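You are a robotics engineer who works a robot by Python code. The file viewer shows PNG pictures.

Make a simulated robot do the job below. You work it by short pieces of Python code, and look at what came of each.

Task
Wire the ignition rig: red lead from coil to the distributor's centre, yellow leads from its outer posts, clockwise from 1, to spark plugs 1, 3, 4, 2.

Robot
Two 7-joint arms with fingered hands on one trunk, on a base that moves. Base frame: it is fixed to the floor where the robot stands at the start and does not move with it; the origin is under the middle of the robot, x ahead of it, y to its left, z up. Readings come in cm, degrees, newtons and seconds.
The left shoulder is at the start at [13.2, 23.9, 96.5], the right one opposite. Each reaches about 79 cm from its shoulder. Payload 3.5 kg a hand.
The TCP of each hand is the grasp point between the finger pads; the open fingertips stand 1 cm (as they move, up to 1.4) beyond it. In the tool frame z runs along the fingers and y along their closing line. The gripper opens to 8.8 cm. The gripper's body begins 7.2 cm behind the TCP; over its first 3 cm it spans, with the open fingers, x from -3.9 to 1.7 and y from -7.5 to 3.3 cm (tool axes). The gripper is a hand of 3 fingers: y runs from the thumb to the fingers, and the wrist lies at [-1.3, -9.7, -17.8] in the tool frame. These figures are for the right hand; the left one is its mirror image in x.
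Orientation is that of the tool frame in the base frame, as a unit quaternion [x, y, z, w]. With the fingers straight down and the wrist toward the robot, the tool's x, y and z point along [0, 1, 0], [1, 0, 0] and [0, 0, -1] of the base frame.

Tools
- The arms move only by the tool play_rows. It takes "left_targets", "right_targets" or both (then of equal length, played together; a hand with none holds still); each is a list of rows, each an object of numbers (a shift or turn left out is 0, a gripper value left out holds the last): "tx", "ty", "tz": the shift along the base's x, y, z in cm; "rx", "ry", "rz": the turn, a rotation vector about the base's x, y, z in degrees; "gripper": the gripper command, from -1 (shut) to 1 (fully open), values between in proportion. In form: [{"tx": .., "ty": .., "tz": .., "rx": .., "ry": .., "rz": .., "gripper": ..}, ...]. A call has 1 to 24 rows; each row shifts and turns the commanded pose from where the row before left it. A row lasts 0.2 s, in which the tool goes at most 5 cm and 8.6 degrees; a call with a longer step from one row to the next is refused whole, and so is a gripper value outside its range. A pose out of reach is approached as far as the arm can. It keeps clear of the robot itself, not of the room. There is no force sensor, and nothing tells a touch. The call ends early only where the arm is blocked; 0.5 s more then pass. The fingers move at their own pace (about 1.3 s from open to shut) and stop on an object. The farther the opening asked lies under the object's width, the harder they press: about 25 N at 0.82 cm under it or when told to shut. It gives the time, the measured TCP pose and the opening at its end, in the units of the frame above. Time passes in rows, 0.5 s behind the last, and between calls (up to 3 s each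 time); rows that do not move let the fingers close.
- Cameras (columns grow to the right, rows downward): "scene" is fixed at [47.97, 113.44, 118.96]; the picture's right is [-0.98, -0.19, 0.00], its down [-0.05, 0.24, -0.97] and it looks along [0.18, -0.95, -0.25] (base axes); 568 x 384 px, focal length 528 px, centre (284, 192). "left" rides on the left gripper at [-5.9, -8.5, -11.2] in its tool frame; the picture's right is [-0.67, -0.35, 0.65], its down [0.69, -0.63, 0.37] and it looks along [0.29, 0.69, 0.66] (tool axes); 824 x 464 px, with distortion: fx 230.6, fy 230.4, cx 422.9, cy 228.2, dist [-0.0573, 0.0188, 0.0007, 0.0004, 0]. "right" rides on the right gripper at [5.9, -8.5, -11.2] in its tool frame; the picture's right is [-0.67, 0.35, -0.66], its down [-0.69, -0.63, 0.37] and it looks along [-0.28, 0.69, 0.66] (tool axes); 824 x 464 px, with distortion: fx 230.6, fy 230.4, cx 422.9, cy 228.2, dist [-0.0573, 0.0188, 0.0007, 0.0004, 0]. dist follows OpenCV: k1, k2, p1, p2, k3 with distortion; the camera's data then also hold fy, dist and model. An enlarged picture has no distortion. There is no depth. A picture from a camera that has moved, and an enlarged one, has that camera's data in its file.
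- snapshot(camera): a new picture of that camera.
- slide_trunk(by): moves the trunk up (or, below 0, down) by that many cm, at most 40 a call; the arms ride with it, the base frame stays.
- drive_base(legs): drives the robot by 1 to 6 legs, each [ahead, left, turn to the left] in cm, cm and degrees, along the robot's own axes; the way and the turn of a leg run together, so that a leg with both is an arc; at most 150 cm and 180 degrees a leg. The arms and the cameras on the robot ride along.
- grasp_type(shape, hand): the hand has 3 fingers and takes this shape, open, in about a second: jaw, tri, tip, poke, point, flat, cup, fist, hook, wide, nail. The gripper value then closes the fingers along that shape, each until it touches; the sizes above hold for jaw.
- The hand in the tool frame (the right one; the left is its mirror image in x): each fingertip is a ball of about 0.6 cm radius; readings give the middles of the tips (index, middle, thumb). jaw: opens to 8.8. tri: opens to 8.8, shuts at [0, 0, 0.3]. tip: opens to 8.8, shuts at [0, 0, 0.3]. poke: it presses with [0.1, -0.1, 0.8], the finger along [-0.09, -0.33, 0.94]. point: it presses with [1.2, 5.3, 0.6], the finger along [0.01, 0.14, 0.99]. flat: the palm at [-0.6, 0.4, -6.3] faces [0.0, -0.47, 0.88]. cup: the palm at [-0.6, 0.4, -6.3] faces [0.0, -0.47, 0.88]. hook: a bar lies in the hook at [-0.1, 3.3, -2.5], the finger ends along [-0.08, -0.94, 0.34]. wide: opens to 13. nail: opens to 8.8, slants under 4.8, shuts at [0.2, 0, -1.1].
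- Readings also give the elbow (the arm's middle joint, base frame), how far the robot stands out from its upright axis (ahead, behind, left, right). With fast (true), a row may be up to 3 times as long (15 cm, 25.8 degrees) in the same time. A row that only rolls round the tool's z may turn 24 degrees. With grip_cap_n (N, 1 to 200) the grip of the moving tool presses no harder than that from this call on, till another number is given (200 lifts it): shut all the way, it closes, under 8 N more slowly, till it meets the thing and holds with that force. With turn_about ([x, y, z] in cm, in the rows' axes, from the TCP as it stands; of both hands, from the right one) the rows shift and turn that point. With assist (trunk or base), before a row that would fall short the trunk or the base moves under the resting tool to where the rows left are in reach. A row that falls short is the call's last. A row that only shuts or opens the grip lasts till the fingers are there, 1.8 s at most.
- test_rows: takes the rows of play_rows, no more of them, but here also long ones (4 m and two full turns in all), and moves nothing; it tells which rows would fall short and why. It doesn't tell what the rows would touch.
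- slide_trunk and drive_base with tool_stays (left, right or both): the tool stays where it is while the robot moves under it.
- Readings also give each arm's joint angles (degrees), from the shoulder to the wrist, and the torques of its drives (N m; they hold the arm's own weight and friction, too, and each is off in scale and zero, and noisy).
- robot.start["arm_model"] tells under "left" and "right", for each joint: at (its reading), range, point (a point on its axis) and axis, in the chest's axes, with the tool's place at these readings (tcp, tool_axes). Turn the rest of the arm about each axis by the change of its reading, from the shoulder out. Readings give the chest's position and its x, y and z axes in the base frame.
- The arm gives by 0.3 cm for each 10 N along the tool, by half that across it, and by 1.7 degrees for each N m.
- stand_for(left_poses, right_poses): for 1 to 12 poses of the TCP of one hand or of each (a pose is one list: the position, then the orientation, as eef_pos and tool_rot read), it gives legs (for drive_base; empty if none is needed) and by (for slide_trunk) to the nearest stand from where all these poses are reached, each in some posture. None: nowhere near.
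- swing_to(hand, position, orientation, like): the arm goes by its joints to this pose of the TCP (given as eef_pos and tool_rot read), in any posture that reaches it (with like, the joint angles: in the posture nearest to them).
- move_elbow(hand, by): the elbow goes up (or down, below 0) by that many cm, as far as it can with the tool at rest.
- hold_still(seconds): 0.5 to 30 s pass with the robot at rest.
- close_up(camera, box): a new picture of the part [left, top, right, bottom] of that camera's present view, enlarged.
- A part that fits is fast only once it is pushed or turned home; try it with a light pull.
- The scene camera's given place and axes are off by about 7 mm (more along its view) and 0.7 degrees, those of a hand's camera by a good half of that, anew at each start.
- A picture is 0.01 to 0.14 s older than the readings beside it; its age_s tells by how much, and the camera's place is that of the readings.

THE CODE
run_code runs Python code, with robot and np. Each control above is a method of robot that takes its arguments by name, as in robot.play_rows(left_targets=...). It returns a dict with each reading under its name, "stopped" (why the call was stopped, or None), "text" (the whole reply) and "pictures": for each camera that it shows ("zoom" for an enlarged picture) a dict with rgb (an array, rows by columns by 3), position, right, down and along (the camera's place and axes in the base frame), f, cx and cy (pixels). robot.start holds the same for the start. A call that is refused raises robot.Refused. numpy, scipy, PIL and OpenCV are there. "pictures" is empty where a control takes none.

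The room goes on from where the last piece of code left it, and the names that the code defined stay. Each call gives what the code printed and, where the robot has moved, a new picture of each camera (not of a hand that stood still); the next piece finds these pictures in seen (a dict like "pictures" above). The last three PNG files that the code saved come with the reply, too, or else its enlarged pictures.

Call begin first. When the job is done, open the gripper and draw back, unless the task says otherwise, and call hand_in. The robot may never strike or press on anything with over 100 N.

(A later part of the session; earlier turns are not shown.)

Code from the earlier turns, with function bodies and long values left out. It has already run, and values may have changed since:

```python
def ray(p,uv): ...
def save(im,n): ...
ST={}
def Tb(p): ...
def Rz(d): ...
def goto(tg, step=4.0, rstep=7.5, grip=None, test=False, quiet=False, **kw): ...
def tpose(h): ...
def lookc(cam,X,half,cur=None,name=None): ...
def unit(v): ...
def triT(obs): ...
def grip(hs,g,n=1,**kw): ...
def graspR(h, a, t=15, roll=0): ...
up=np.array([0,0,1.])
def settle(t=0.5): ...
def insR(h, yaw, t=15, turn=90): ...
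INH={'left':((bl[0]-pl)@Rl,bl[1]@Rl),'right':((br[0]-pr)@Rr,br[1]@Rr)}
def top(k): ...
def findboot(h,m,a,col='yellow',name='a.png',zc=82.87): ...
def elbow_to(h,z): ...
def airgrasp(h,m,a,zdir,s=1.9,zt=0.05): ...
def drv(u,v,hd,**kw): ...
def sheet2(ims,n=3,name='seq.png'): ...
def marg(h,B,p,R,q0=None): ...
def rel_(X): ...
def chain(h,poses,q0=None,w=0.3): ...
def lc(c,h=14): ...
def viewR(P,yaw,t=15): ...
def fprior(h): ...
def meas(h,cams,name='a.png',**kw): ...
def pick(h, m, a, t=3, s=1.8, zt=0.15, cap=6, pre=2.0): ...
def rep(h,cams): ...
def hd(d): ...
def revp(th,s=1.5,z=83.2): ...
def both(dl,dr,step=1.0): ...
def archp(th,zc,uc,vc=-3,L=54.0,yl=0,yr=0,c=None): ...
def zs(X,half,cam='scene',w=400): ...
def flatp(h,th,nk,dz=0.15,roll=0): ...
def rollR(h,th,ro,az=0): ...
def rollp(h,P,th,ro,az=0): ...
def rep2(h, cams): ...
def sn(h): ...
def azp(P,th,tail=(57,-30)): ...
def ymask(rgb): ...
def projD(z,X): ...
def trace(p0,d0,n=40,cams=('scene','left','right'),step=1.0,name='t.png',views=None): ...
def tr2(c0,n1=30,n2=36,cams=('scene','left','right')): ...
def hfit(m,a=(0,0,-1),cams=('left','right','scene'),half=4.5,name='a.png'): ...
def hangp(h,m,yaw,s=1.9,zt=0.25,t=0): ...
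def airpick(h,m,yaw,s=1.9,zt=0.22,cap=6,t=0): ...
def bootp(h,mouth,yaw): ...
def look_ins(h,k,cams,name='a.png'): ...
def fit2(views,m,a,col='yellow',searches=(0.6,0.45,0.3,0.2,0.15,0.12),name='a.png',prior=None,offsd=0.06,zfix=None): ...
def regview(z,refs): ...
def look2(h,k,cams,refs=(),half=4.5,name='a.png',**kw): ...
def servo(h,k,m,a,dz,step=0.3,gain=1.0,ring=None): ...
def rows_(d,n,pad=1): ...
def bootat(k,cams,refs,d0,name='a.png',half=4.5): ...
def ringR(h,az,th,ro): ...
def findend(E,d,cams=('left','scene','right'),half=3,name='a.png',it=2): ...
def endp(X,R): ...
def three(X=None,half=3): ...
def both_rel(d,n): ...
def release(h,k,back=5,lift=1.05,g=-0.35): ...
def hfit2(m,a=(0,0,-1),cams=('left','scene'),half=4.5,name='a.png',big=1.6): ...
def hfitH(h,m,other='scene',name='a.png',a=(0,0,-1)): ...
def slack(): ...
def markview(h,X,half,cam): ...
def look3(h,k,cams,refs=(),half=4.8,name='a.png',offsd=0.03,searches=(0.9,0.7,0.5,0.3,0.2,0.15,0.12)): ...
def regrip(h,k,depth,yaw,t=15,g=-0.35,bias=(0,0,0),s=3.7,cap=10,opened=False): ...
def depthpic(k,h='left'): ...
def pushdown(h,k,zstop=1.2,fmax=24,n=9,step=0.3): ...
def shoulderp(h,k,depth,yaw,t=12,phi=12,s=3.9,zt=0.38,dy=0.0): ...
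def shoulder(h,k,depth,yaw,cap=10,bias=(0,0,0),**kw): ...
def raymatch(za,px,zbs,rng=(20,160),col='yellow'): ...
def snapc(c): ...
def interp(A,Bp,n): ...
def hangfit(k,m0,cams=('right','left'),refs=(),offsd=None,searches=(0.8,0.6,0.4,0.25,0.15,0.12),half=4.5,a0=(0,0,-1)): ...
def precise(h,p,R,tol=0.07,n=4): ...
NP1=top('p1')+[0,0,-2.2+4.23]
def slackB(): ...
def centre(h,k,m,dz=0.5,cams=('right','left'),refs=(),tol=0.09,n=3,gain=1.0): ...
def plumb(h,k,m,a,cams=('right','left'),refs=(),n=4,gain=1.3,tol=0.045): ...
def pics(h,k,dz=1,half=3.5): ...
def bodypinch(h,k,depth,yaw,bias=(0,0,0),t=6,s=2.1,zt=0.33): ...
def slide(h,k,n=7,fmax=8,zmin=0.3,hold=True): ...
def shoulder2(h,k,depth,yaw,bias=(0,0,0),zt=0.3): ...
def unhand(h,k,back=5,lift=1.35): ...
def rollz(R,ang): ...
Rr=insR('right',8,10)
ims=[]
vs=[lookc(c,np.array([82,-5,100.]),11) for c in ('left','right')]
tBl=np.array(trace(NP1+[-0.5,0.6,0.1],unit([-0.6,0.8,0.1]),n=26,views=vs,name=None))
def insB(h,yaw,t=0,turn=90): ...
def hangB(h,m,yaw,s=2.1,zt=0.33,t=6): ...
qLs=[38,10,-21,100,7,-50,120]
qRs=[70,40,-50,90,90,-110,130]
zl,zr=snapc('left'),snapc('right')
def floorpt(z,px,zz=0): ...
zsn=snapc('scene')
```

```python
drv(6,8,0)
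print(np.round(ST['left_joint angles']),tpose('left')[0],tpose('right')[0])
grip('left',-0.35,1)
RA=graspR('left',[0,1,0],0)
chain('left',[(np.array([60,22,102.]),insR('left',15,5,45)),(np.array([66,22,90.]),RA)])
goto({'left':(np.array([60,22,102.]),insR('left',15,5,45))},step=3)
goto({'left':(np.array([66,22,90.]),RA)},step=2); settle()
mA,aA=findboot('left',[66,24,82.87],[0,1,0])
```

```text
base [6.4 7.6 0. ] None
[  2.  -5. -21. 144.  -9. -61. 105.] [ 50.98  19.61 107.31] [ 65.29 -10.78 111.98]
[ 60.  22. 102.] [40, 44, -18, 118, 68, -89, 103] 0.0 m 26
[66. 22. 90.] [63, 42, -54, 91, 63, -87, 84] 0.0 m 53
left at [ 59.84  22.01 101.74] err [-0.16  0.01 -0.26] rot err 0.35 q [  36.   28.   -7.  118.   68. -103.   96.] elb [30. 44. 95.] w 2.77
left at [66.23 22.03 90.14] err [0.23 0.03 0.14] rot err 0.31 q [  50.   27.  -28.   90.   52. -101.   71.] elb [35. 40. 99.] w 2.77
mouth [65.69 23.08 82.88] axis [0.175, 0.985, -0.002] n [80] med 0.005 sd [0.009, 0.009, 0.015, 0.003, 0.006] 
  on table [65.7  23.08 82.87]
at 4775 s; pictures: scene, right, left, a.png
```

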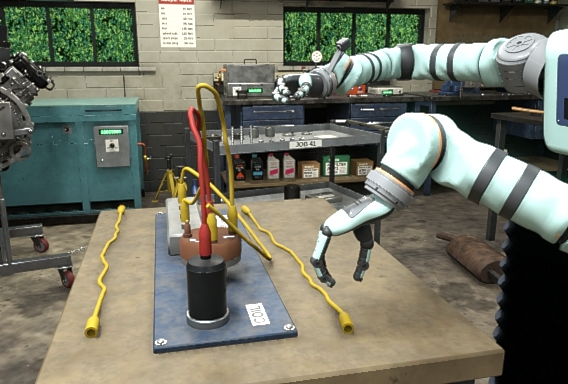

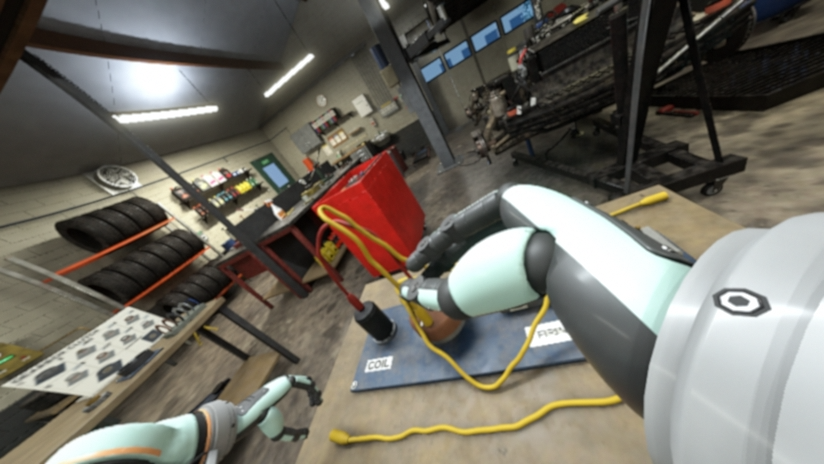

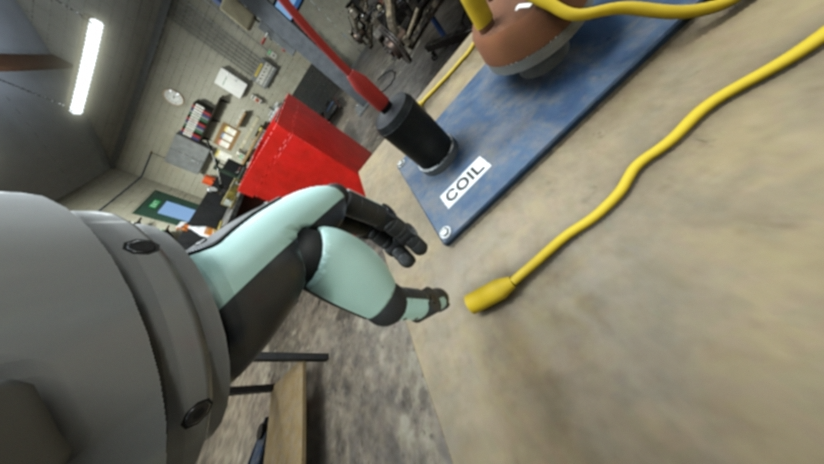

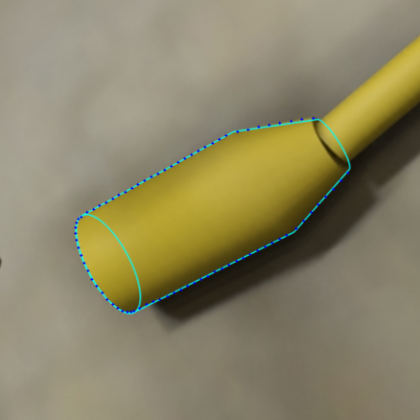

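```python
pick('left',mA,aA,t=0,s=1.7,zt=0.2,cap=8)
ims=[]; sn('left')
for P,th,az in [([64.5,21,86.],-10,-8),([62.5,20,91.],-20,-2),([60.5,18,96.],-30,4),([59,16,100.],-36,8)]:
    goto({'left':rollp('left',P,th,0,az)},step=0.8,rstep=3,quiet=True); print(ST['left_fingertips'],np.round(ST['left_joint angles'])); sn('left')
zs([62,0,90],18,'scene'); sheet2(ims,3)
```

```text
err [-0.02 -0.23 -0.  ]
w 1.33 [[-0.68, 1.24, 0.32], [0.91, 1.29, 0.35], [-0.03, -1.19, 0.21]] INH (array([1.87, 0.11, 0.22]), array([1., 0., 0.]))
[[-0.68, 1.24, 0.32], [0.91, 1.29, 0.35], [-0.03, -1.19, 0.21]] [ 47.  25. -34.  90.  46. -99.  63.]
[[-0.68, 1.24, 0.32], [0.93, 1.21, 0.29], [-0.06, -1.22, 0.24]] [  50.   18.  -33.   95.   46. -126.   75.]
[[-0.52, 1.16, 0.3], [0.93, 1.21, 0.29], [-0.06, -1.22, 0.24]] [  53.    4.  -28.   93.   44. -152.   83.]
[[-0.42, 1.27, 0.32], [0.93, 1.21, 0.29], [0.03, -1.17, 0.17]] [  56.   -8.  -21.   88.   36. -165.   84.]
at 4788 s; pictures: scene, left, seq.png
```

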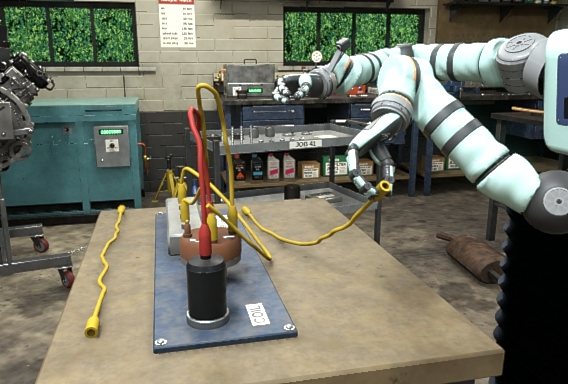

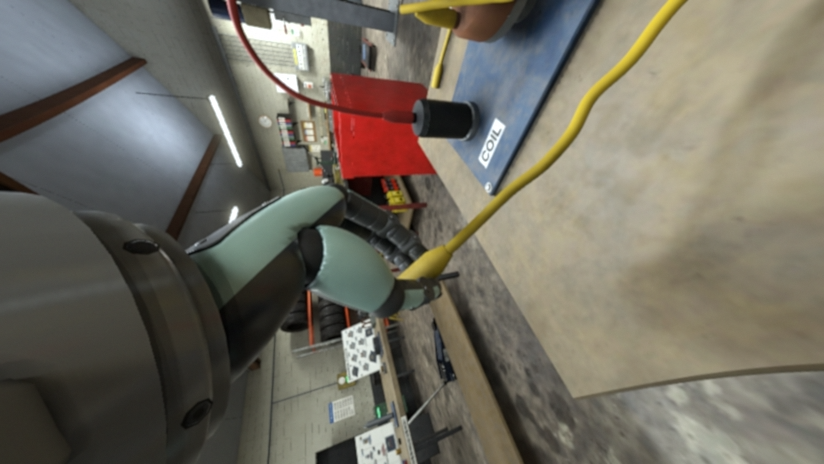

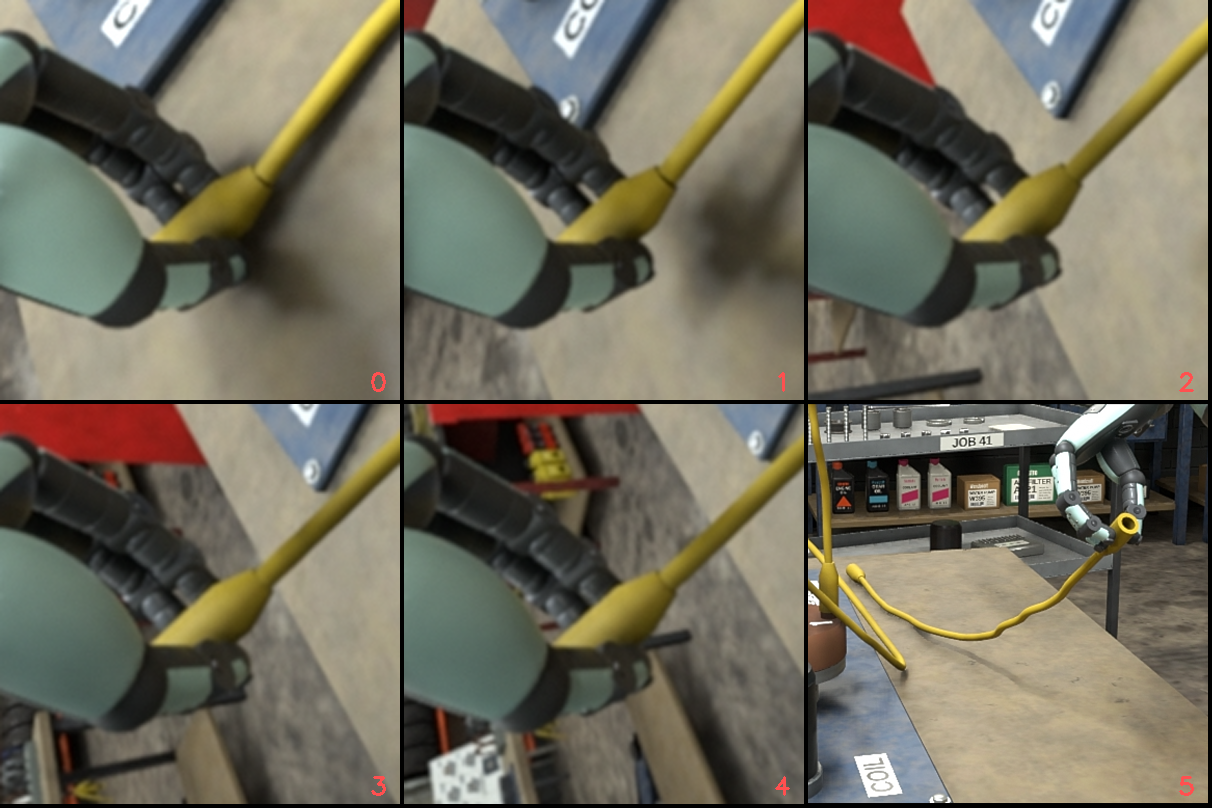

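```python
goto({'right':(np.array([60.,-22,100]),insR('right',0,5,55))},step=2.5); grip('right',-0.45,1); settle()
p,R=tpose('left'); m_,a_=INH['left']; nk=p+R@(m_-4.4*a_); print(nk)
tA=np.array(trace(nk,-(R@a_),n=34)); print(np.round(tA[::2],1))
```

```text
right at [ 59.93 -21.96  99.91] err [-0.07  0.04 -0.09] rot err 0.22 q [ 104.   87. -126.   98.   17.   26.  126.] elb [ 27. -42. 127.] w 0.3
[59.44 14.03 98.18]
[[ 59.4  14.   98.2]
 [ 59.7  12.7  96.7]
 [ 60.   11.2  95.4]
 [ 60.4   9.9  94. ]
 [ 60.5   8.4  92.6]
 [ 61.    6.9  91.5]
 [ 61.8   5.3  90.6]
 [ 61.9   3.6  89.5]
 [ 62.4   2.   88.4]
 [ 62.7   0.4  87.3]
 [ 62.5  -1.3  86.3]
 [ 62.7  -3.1  85.5]
 [ 63.   -4.9  84.7]
 [ 63.4  -6.8  84.1]
 [ 63.7  -8.7  83.6]
 [ 64.7 -10.4  83.3]
 [ 65.5 -12.2  83.2]
 [ 66.3 -14.   83.2]]
at 4791 s; pictures: scene, right, t.png
```

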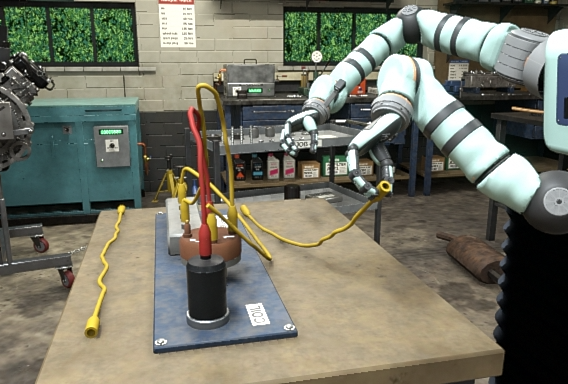

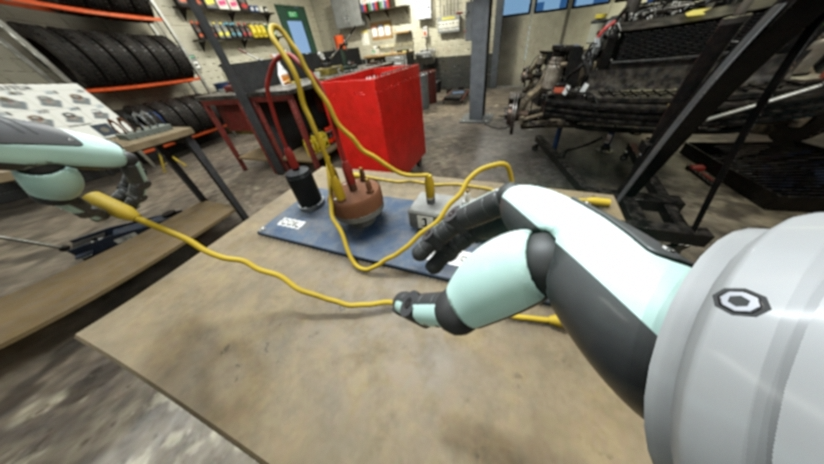

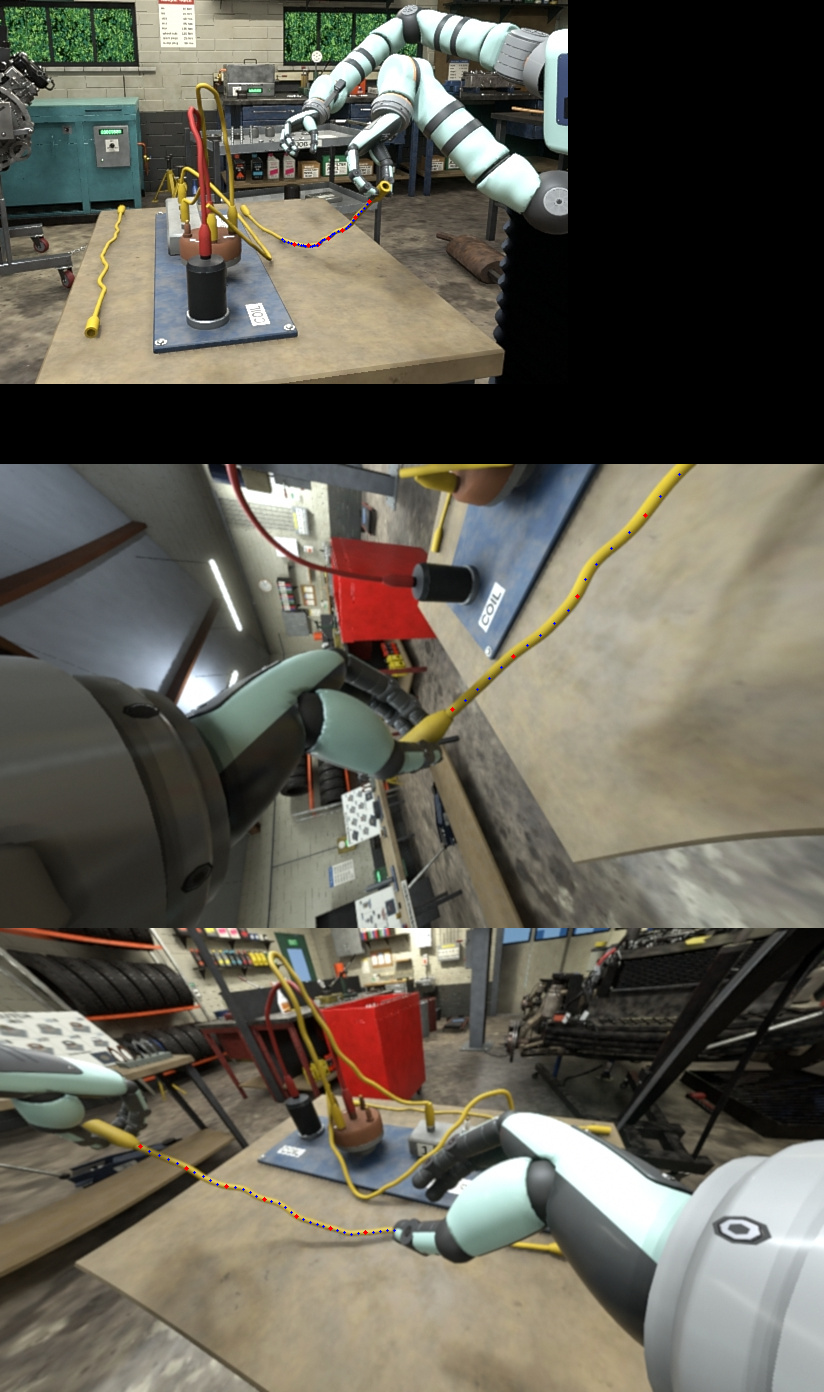

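```python
PA=tA[22].copy(); dA=unit(tA[24]-tA[20]); print(PA,dA)
Rq=rollR('right',24,22,0); print(Rq.round(2))
pA,RA2=airgrasp('right',PA,dA,Rq[:,2],s=0,zt=0.15); print(RA2.round(2))
chain('right',[(pA-8*RA2[:,2],RA2),(pA,RA2)],[55,25,-50,90,50,-90,110])
elbow_to('right',104)
goto({'right':(pA-9*RA2[:,2]+[0,-3,0],RA2)},step=2.5)
```

```text
[62.68 -3.12 85.49] [ 0.13 -0.91 -0.4 ]
[[ 0.    0.93  0.37]
 [ 0.91 -0.15  0.38]
 [ 0.41  0.34 -0.85]]
[[-0.13  0.92  0.37]
 [ 0.91 -0.04  0.42]
 [ 0.4   0.39 -0.83]]
[60. -7. 92.] [24, 37, -23, 117, 33, -61, 71] 0.0 m 27
[63. -3. 86.] [24, 26, -25, 102, 23, -50, 63] 0.0 m 42
elbow None [ 23.82 -44.22 119.36] [57.6, 89.4, -65.4, 98.2, -40.9, 28.0, 173.2]
right at [59.41 -9.99 93.04] err [ 0.1  -0.02 -0.03] rot err 0.35 q [  88.   72. -111.  121.   -0.  -50.  157.] elb [ 34. -38. 121.] w 2.21
at 4795 s; pictures: scene, right
```

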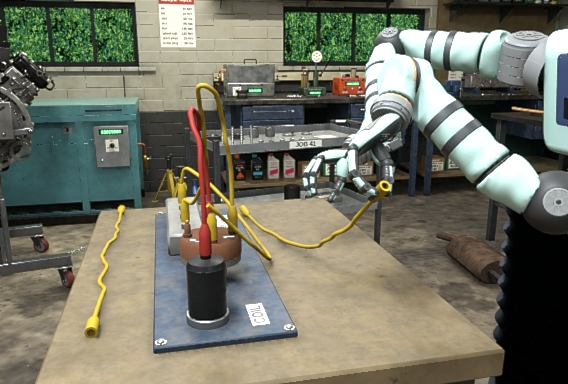

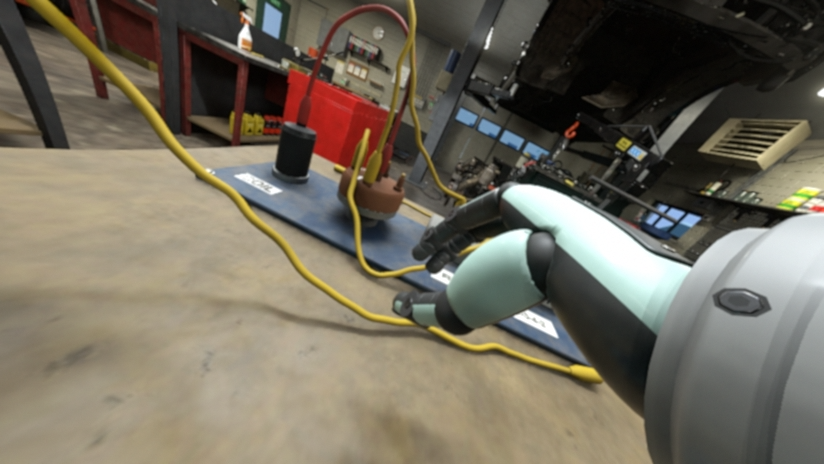

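```python
elbow_to('right',98)
goto({'right':(pA-4*RA2[:,2],RA2)},step=1); goto({'right':(pA-1.8*RA2[:,2],RA2)},step=0.6,quiet=True); settle()
vs=[lookc(c,PA,5) for c in ('scene','right')]
t2=np.array(trace(tA[18],unit(tA[20]-tA[17]),n=8,views=vs,name=None)); print(np.round(t2,2))
ims=[]
for c in ('right','scene'): markview('right',PA,3.5,c)
sheet2(ims,2)
```

```text
elbow None [ 23.25 -36.92  97.93] [24.2, 48.6, -25.1, 119.0, 36.0, -55.7, 76.4]
right at [61.08 -4.71 89.08] err [-0.07  0.16  0.15] rot err 0.40 q [ 27.  37. -30. 111.  26. -56.  76.] elb [ 25. -32.  94.] w 2.21
[[62.7   0.4  87.31]
 [62.55 -0.32 86.63]
 [62.45 -1.19 86.16]
 [62.39 -2.1  85.75]
 [62.5  -3.03 85.39]
 [62.9  -3.89 85.08]
 [63.54 -4.54 84.66]
 [63.81 -5.49 84.51]
 [64.1  -6.42 84.29]]
at 4800 s; pictures: scene, right, seq.png
```

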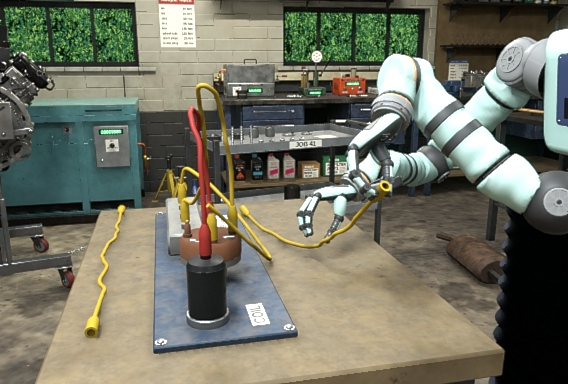

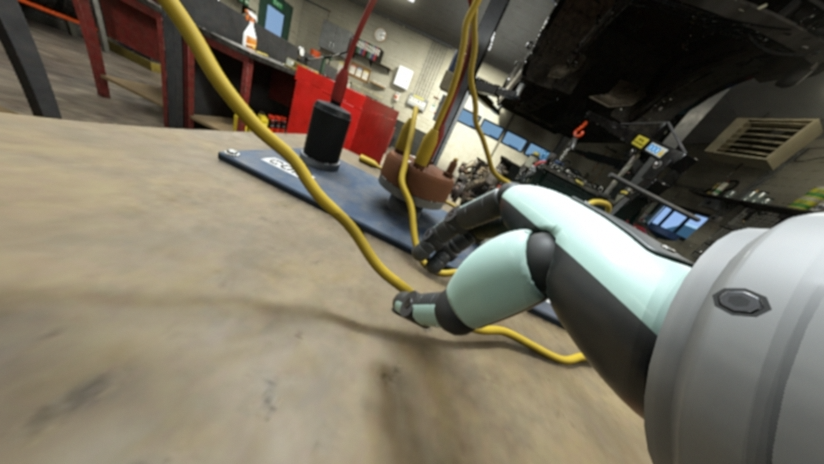

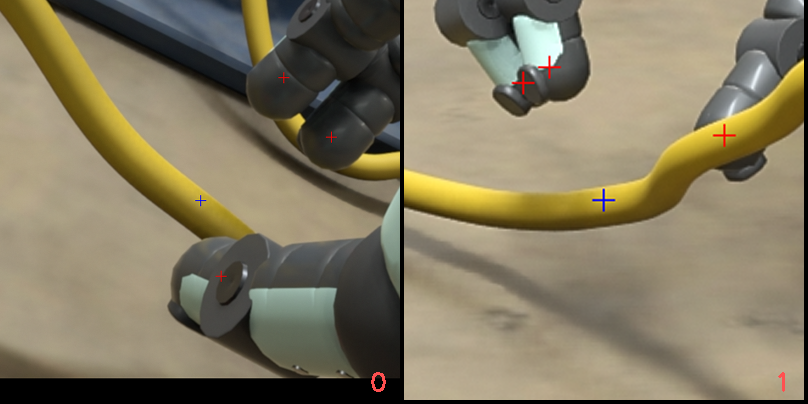

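```python
precise('right',pA+0.05*RA2[:,2]+[-0.1,0,0],RA2,tol=0.1,n=2)
grip('right',-0.65,1,grip_cap_n=6); grip('right',-1,3); print(ST['right_fingertips'])
ims=[]; sn('right')
goto({'right':(np.array([61.5,-5.5,92.]),rollR('right',22,22,3))},step=0.8,rstep=3,quiet=True); print(ST['right_fingertips']); sn('right')
goto({'right':(np.array([61,-7,101.]),rollR('right',20,22,3)),'left':rollp('left',[60,14,96],-10,0,4)},step=0.8,rstep=3,quiet=True); print(ST['right_fingertips'],ST['left_fingertips']); sn('right'); sn('left')
zs([62,0,92],18,'scene'); sheet2(ims,3)
```

```text
err [ 0.04 -0.01  0.  ]
[[0.6, 0.54, 0.4], [-0.9, 0.55, 0.54], [0.09, -1.07, 0.41]]
[[0.68, 0.47, 0.39], [-0.91, 0.54, 0.52], [0.09, -1.07, 0.41]]
[[0.68, 0.47, 0.39], [-0.99, 0.47, 0.49], [0.09, -1.07, 0.41]] [[-0.53, 1.05, 0.31], [0.95, 1.24, 0.34], [-0.04, -1.13, 0.23]]
at 4809 s; pictures: scene, right, left, seq.png
```

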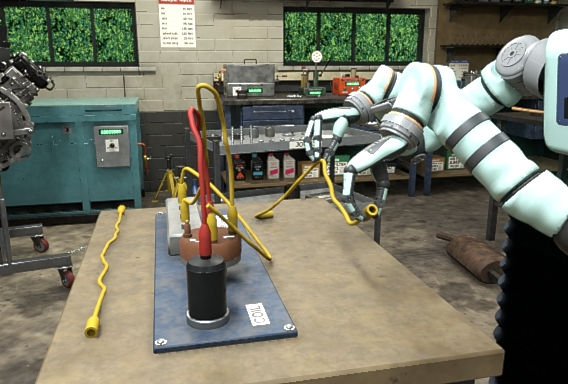

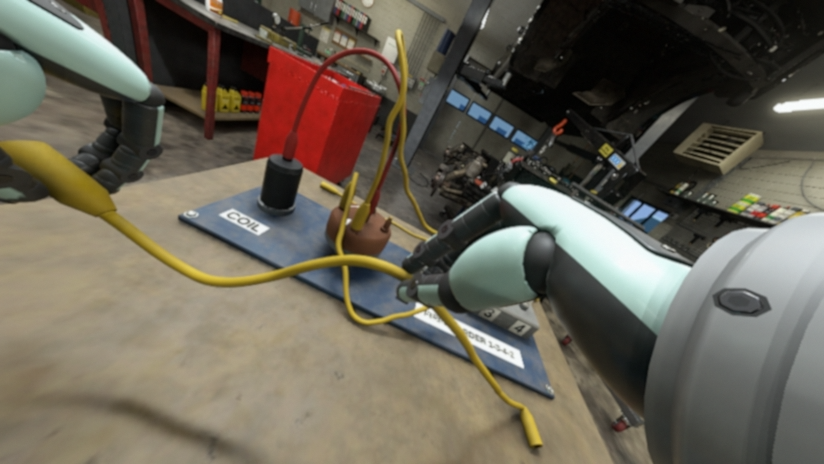

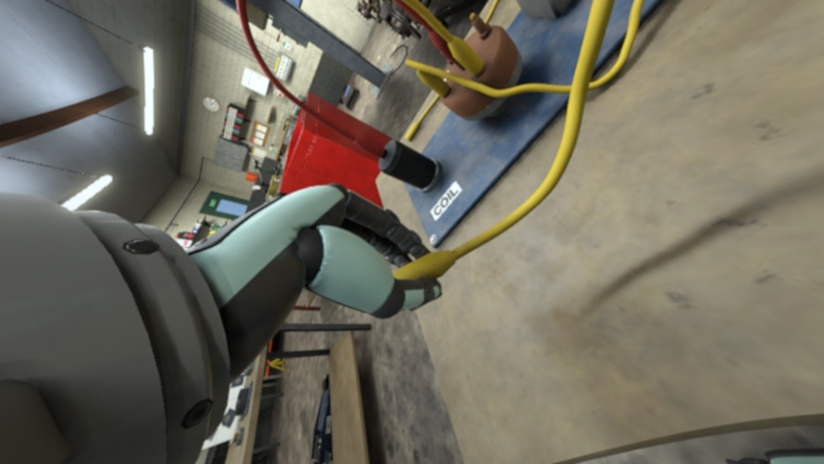

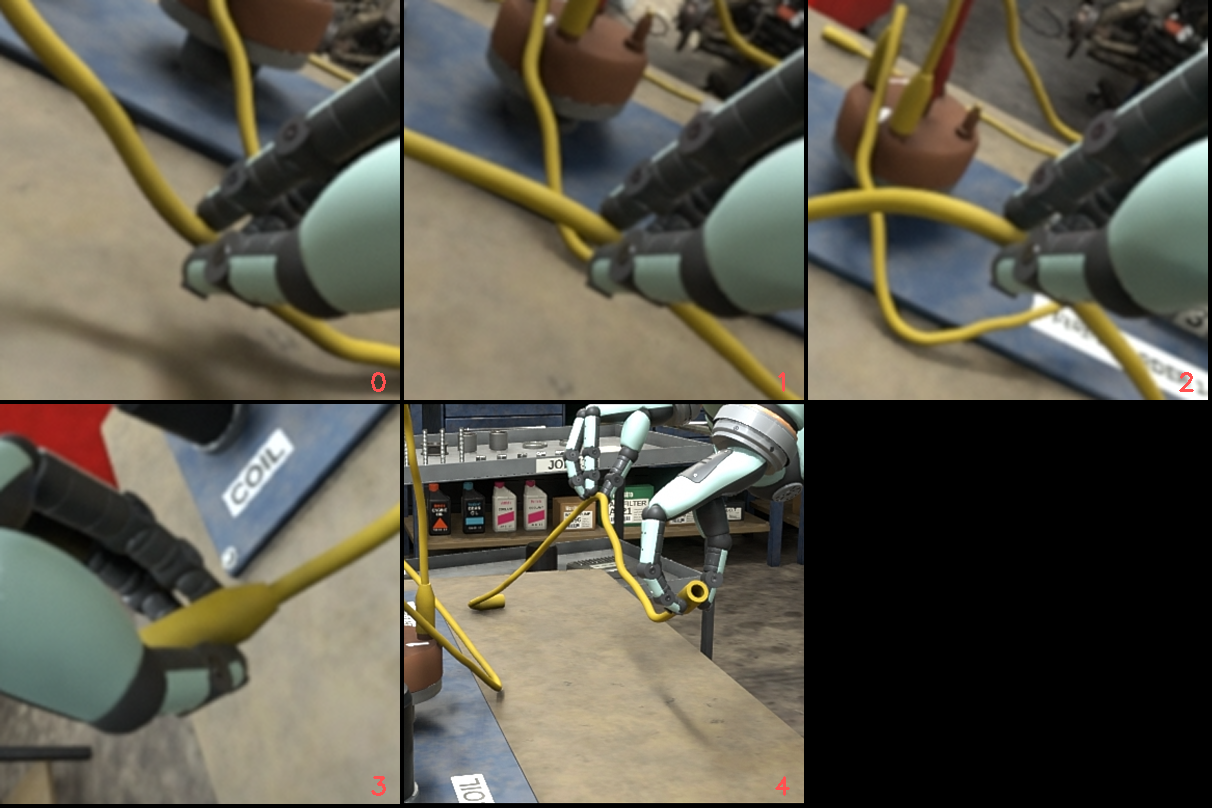

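```python
ims=[]
goto({'right':(np.array([60,-5,106.]),rollR('right',15,22,3)),'left':rollp('left',[60,11,92.5],20,0,0)},step=0.8,rstep=4,quiet=True); print(ST['right_fingertips'],ST['left_fingertips'])
goto({'right':(np.array([60,-4,110.]),rollR('right',12,22,3)),'left':rollp('left',[60,8.5,92],45,0,0)},step=0.8,rstep=4,quiet=True); print(ST['right_fingertips'],ST['left_fingertips'])
sn('right'); sn('left'); zs([62,0,96],18,'scene')
grip('left',-0.5,2); grip('left',-0.2,2)
p,R=tpose('left'); goto({'left':(p+[-3,6,0],R)},step=1,quiet=True); robot.hold_still(seconds=1)
sn('right'); zs([62,0,96],18,'scene'); zs([60,-3,96],14,'left'); sheet2(ims,3)
```

```text
[[0.66, 0.35, 0.35], [-0.83, 0.61, 0.55], [0.09, -1.07, 0.41]] [[-0.53, 1.05, 0.31], [0.95, 1.24, 0.34], [-0.04, -1.13, 0.23]]
[[0.67, 0.5, 0.33], [-0.83, 0.61, 0.55], [0.09, -1.07, 0.41]] [[-0.39, 0.51, -0.06], [0.93, 1.06, 0.19], [-0.24, -0.6, 0.08]]
at 4821 s; pictures: scene, right, left, seq.png
```

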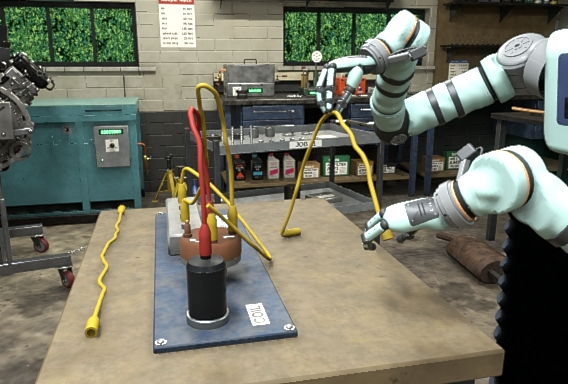

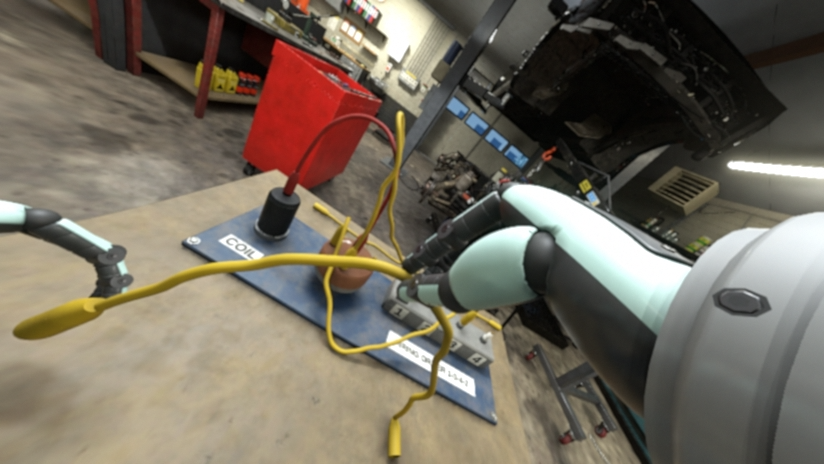

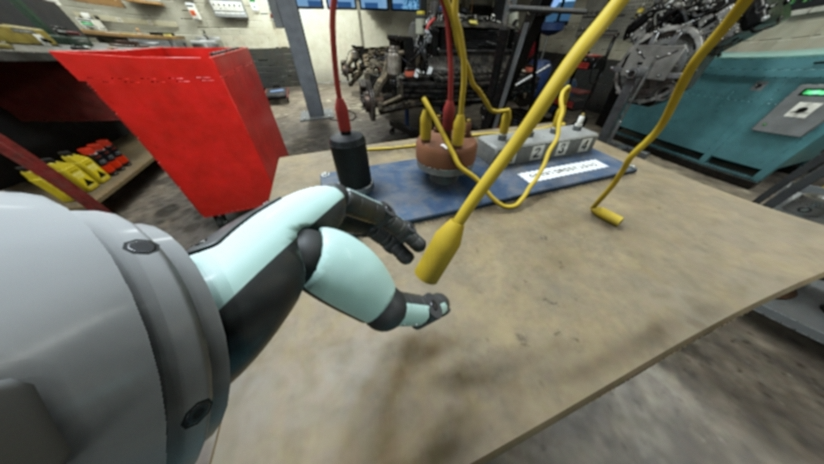

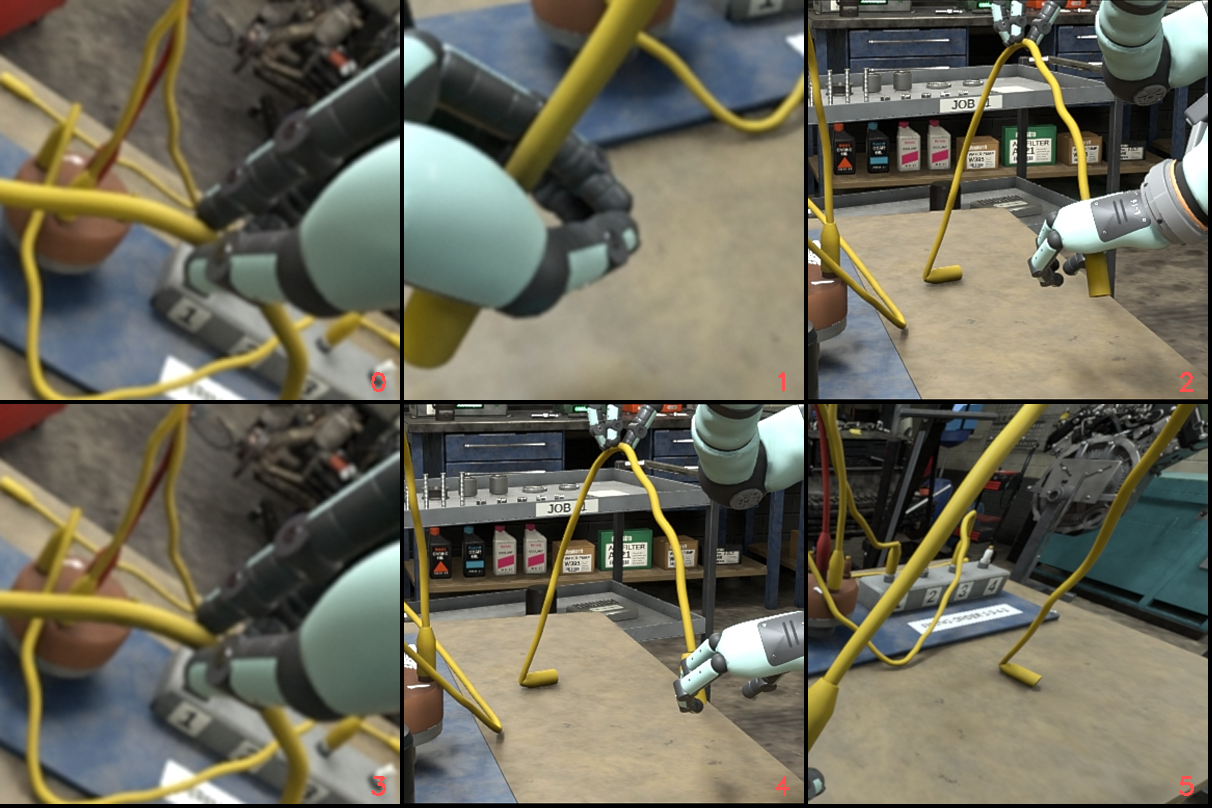

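```python
ims=[]
goto({'left':(np.array([56.,24,98]),insR('left',10,5,70))},step=2,quiet=True)
goto({'right':(np.array([60,-6,116.]),rollR('right',12,22,3))},step=0.8,rstep=4,quiet=True); sn('right')
goto({'right':(np.array([60,-6,124.]),rollR('right',12,22,3))},step=0.8,rstep=4); print(ST['right_fingertips']); robot.hold_still(seconds=2); sn('right')
zs([60,-6,106],20,'scene'); zs([60,-6,106],20,'left'); sheet2(ims,2)
```

```text
right at [ 60.28  -6.   124.06] err [ 0.28 -0.    0.06] rot err 0.26 q [  76.   44.  -17.  114.   89. -129.  102.] elb [ 40. -29. 114.] w 0.04
[[0.67, 0.5, 0.33], [-0.83, 0.61, 0.55], [0.12, -0.96, 0.41]]
at 4835 s; pictures: scene, right, left, seq.png
```

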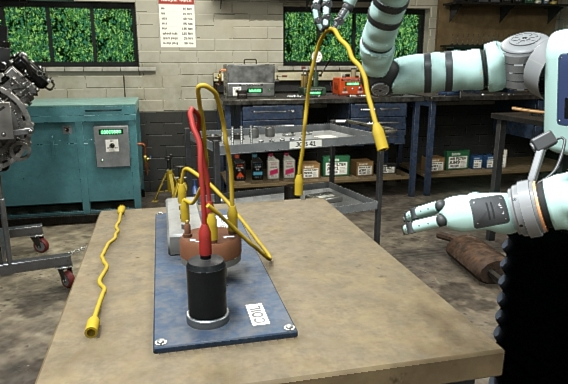

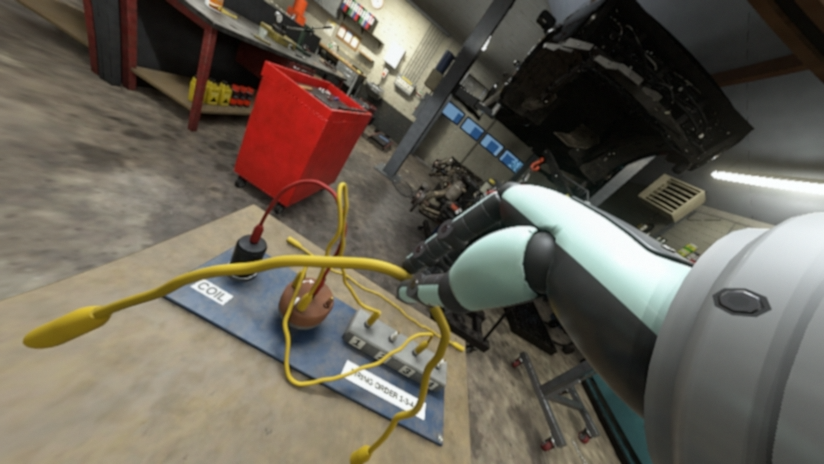

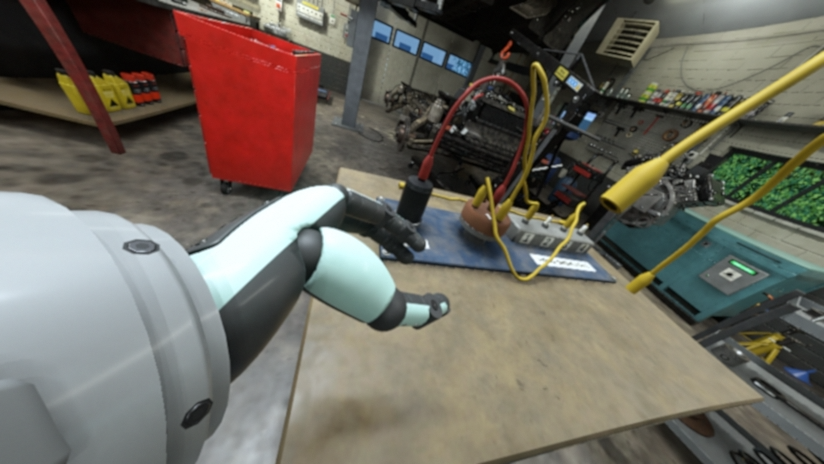

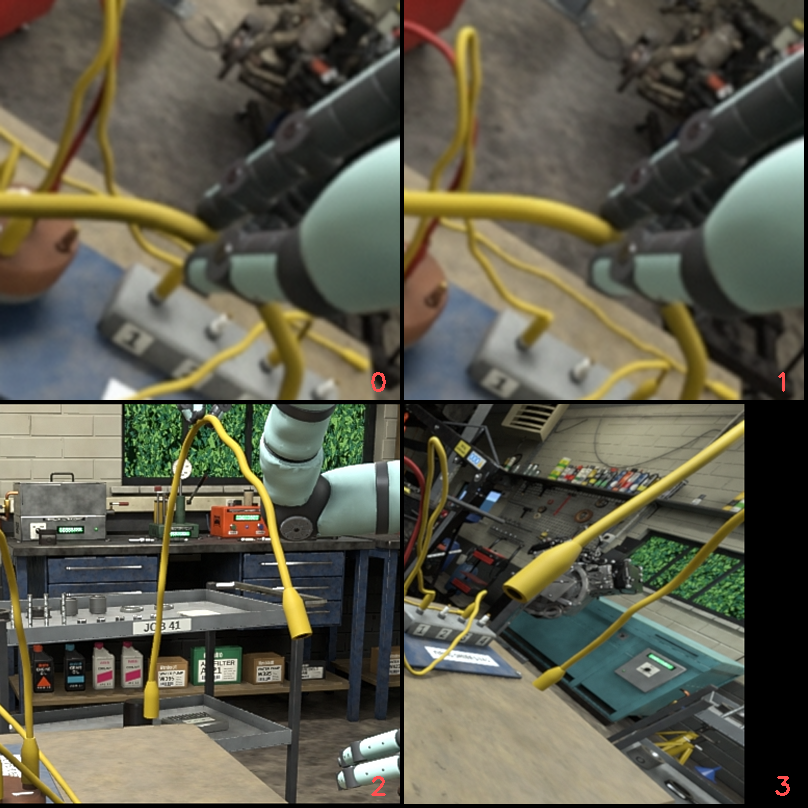

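```python
zsn,zl,zr=snapc('scene'),snapc('left'),snapc('right')
mS0,e1=triT([(zsn,np.array([382,149.])),(zl,np.array([610,205.])),(zr,np.array([28,340.]))]); nS0,e=triT([(zsn,np.array([376,124.])),(zl,np.array([668,160.])),(zr,np.array([108,310.]))])
mL0,e2=triT([(zsn,np.array([298,196.])),(zl,np.array([632,289.]))]); print(mS0,nS0,mL0,e1,e2)
mS,aS=hfit2(mS0,unit(mS0-nS0),cams=('left','scene','right'),half=4.5,big=1.0)
mL,aL=hfit2(mL0,cams=('left','scene'),half=4.5,name='b.png',big=1.0)
pH=tpose('right')[0]; print(mS-pH,mL-pH)
```

```text
[ 56.56  11.81 105.49] [ 57.24   9.43 109.24] [ 61.99 -18.53  91.22] [0.36 0.11 0.42] [0.25 0.25]
   fit n [76, 77, 88] med 0.011 off [[0.0, -0.0], [0.21, -0.15], [-0.02, 0.09]]
mouth [ 56.81  11.61 105.4 ] axis [-0.12  0.48 -0.87]
   fit n [75, 74] med 0.032 off [[0.02, 0.09], [-0.07, 0.0]]
mouth [ 61.92 -18.03  91.41] axis [ 0.02 -0.02 -1.  ]
[ -3.47  17.61 -18.66] [  1.65 -12.02 -32.65]
at 4835 s; pictures: a.png, b.png
```

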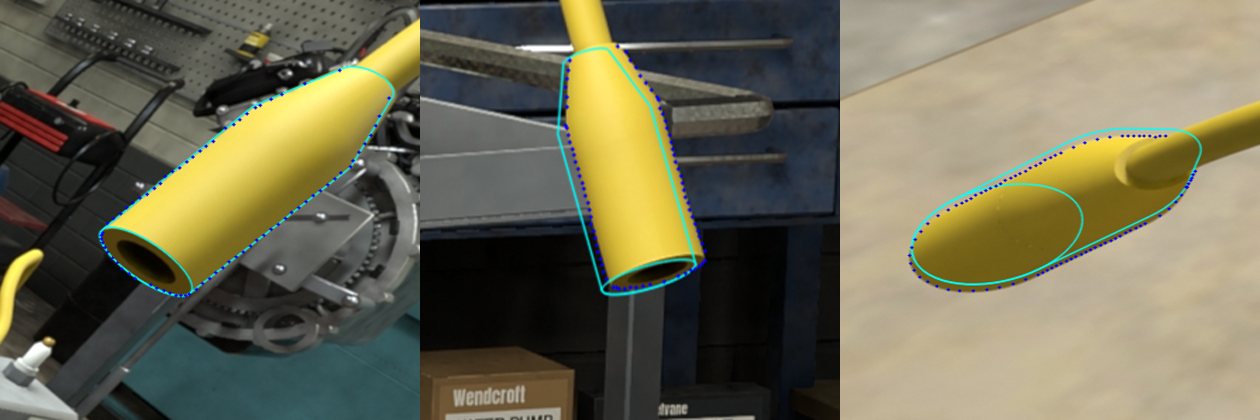

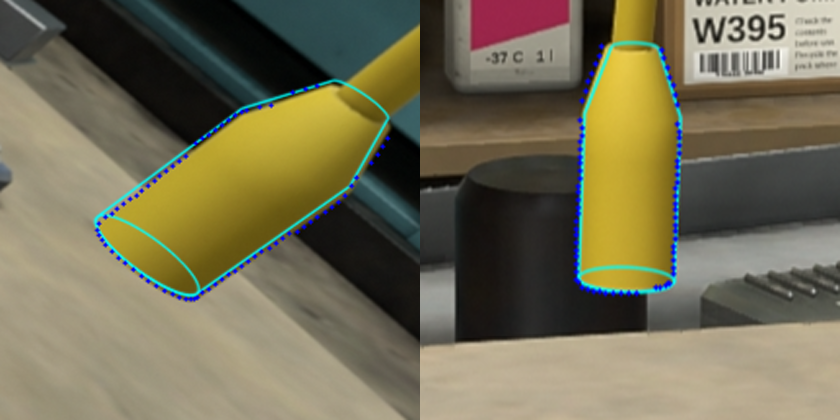

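```python
vs=[lookc(c,mS-7*aS,5) for c in ('scene','left','right')]
t2=np.array(trace(mS-4.5*aS,-aS,n=6,views=vs,name=None)); print(np.round(t2,2))
Pb=t2[3]; ab=unit(t2[1]-t2[5])
p,R=airgrasp('left',Pb,ab,[0.45,-0.8,-0.4],s=0,zt=0.15)
grip('left',-0.45,1)
goto({'left':(np.array([54,22,110.]),R)},step=2.5,quiet=True)
goto({'left':(p-4*R[:,2],R)},step=1.5); goto({'left':(p-1.6*R[:,2],R)},step=0.6,quiet=True); settle()
ims=[]
for c in ('left','scene','right'): markview('left',Pb,3.5,c)
sheet2(ims,3)
```

```text
[[ 57.37   9.46 109.31]
 [ 57.33   8.87 110.11]
 [ 57.33   8.38 110.99]
 [ 57.52   7.73 111.72]
 [ 57.62   7.15 112.53]
 [ 57.66   6.61 113.37]
 [ 57.57   6.21 114.28]]
left at [ 55.82  10.64 113.87] err [ 0.14 -0.05 -0.09] rot err 0.32 q [  47.   14.  -18.  132.   46. -115.  122.] elb [34. 34. 96.] w 2.52
at 4842 s; pictures: scene, left, seq.png
```

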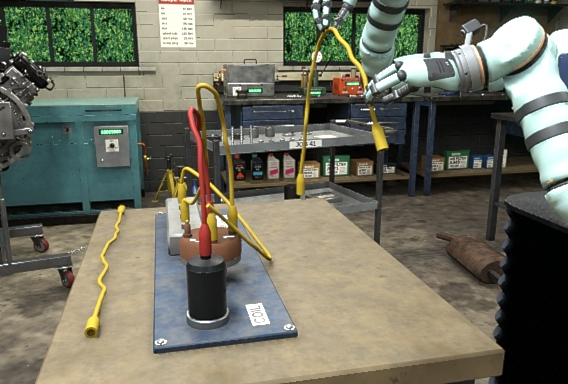

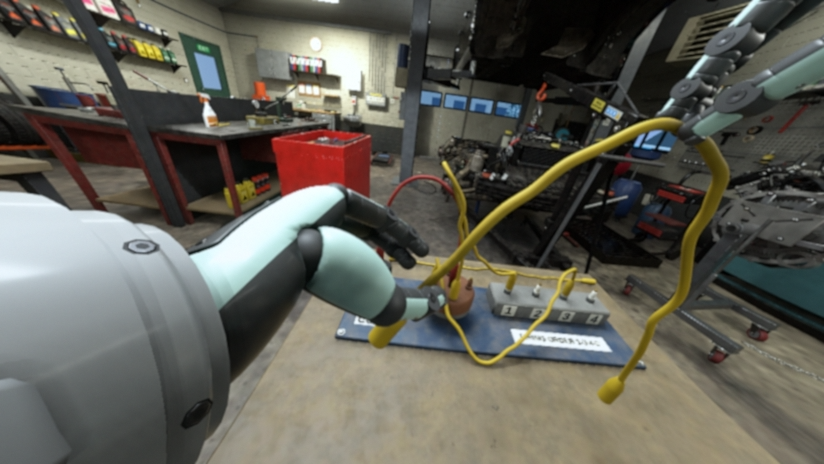

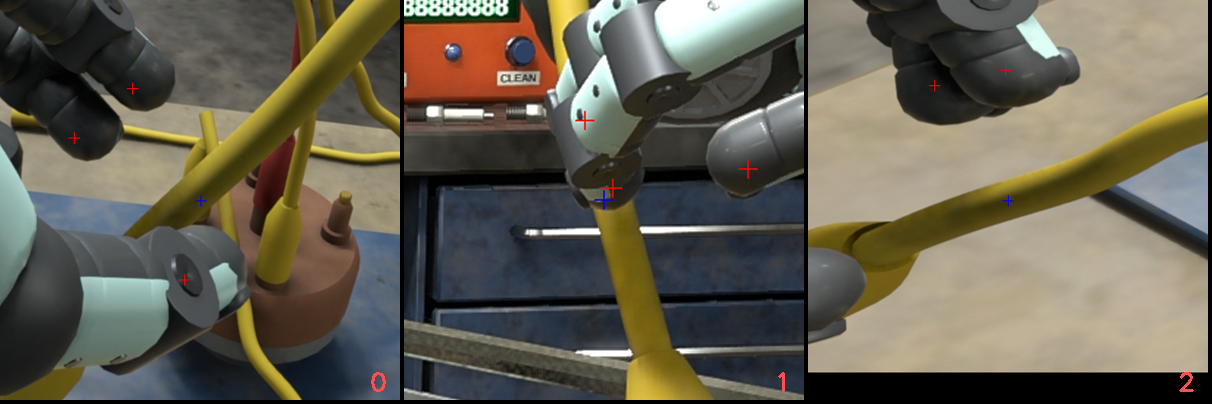

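```python
precise('left',p,R,tol=0.12,n=1)
grip('left',-0.65,1,grip_cap_n=6); grip('left',-1,3); print(ST['left_fingertips'])
tp=np.array(ST['left_fingertips'])
if tp[0,1]-tp[2,1]>1.35:
    pl,Rl=tpose('left'); pr,Rr_=tpose('right')
    goto({'left':(pl+[0,0,4],Rl),'right':(pr+[0,0,4],Rr_)},step=1,quiet=True)
    for W_ in [(2,42,-10),(10,76,-45)]:
        r=drv(*W_); print(ST['left_fingertips'],ST['right_fingertips'])
        if r['stopped']: break
```

```text
err [-0.1   0.04  0.14]
[[-0.66, 0.52, 0.49], [0.85, 0.54, 0.48], [0.0, -1.12, 0.35]]
base [  2.3  42.5 -10.3] None
[[-0.66, 0.52, 0.49], [0.85, 0.54, 0.48], [0.0, -1.11, 0.42]] [[0.67, 0.5, 0.33], [-0.83, 0.61, 0.55], [0.12, -0.96, 0.41]]
base [ 10.   76.  -45.2] None
[[-0.66, 0.52, 0.49], [0.85, 0.54, 0.48], [0.0, -1.11, 0.42]] [[0.67, 0.5, 0.33], [-0.83, 0.61, 0.55], [0.12, -0.96, 0.41]]
at 4854 s; pictures: scene, right, left
```

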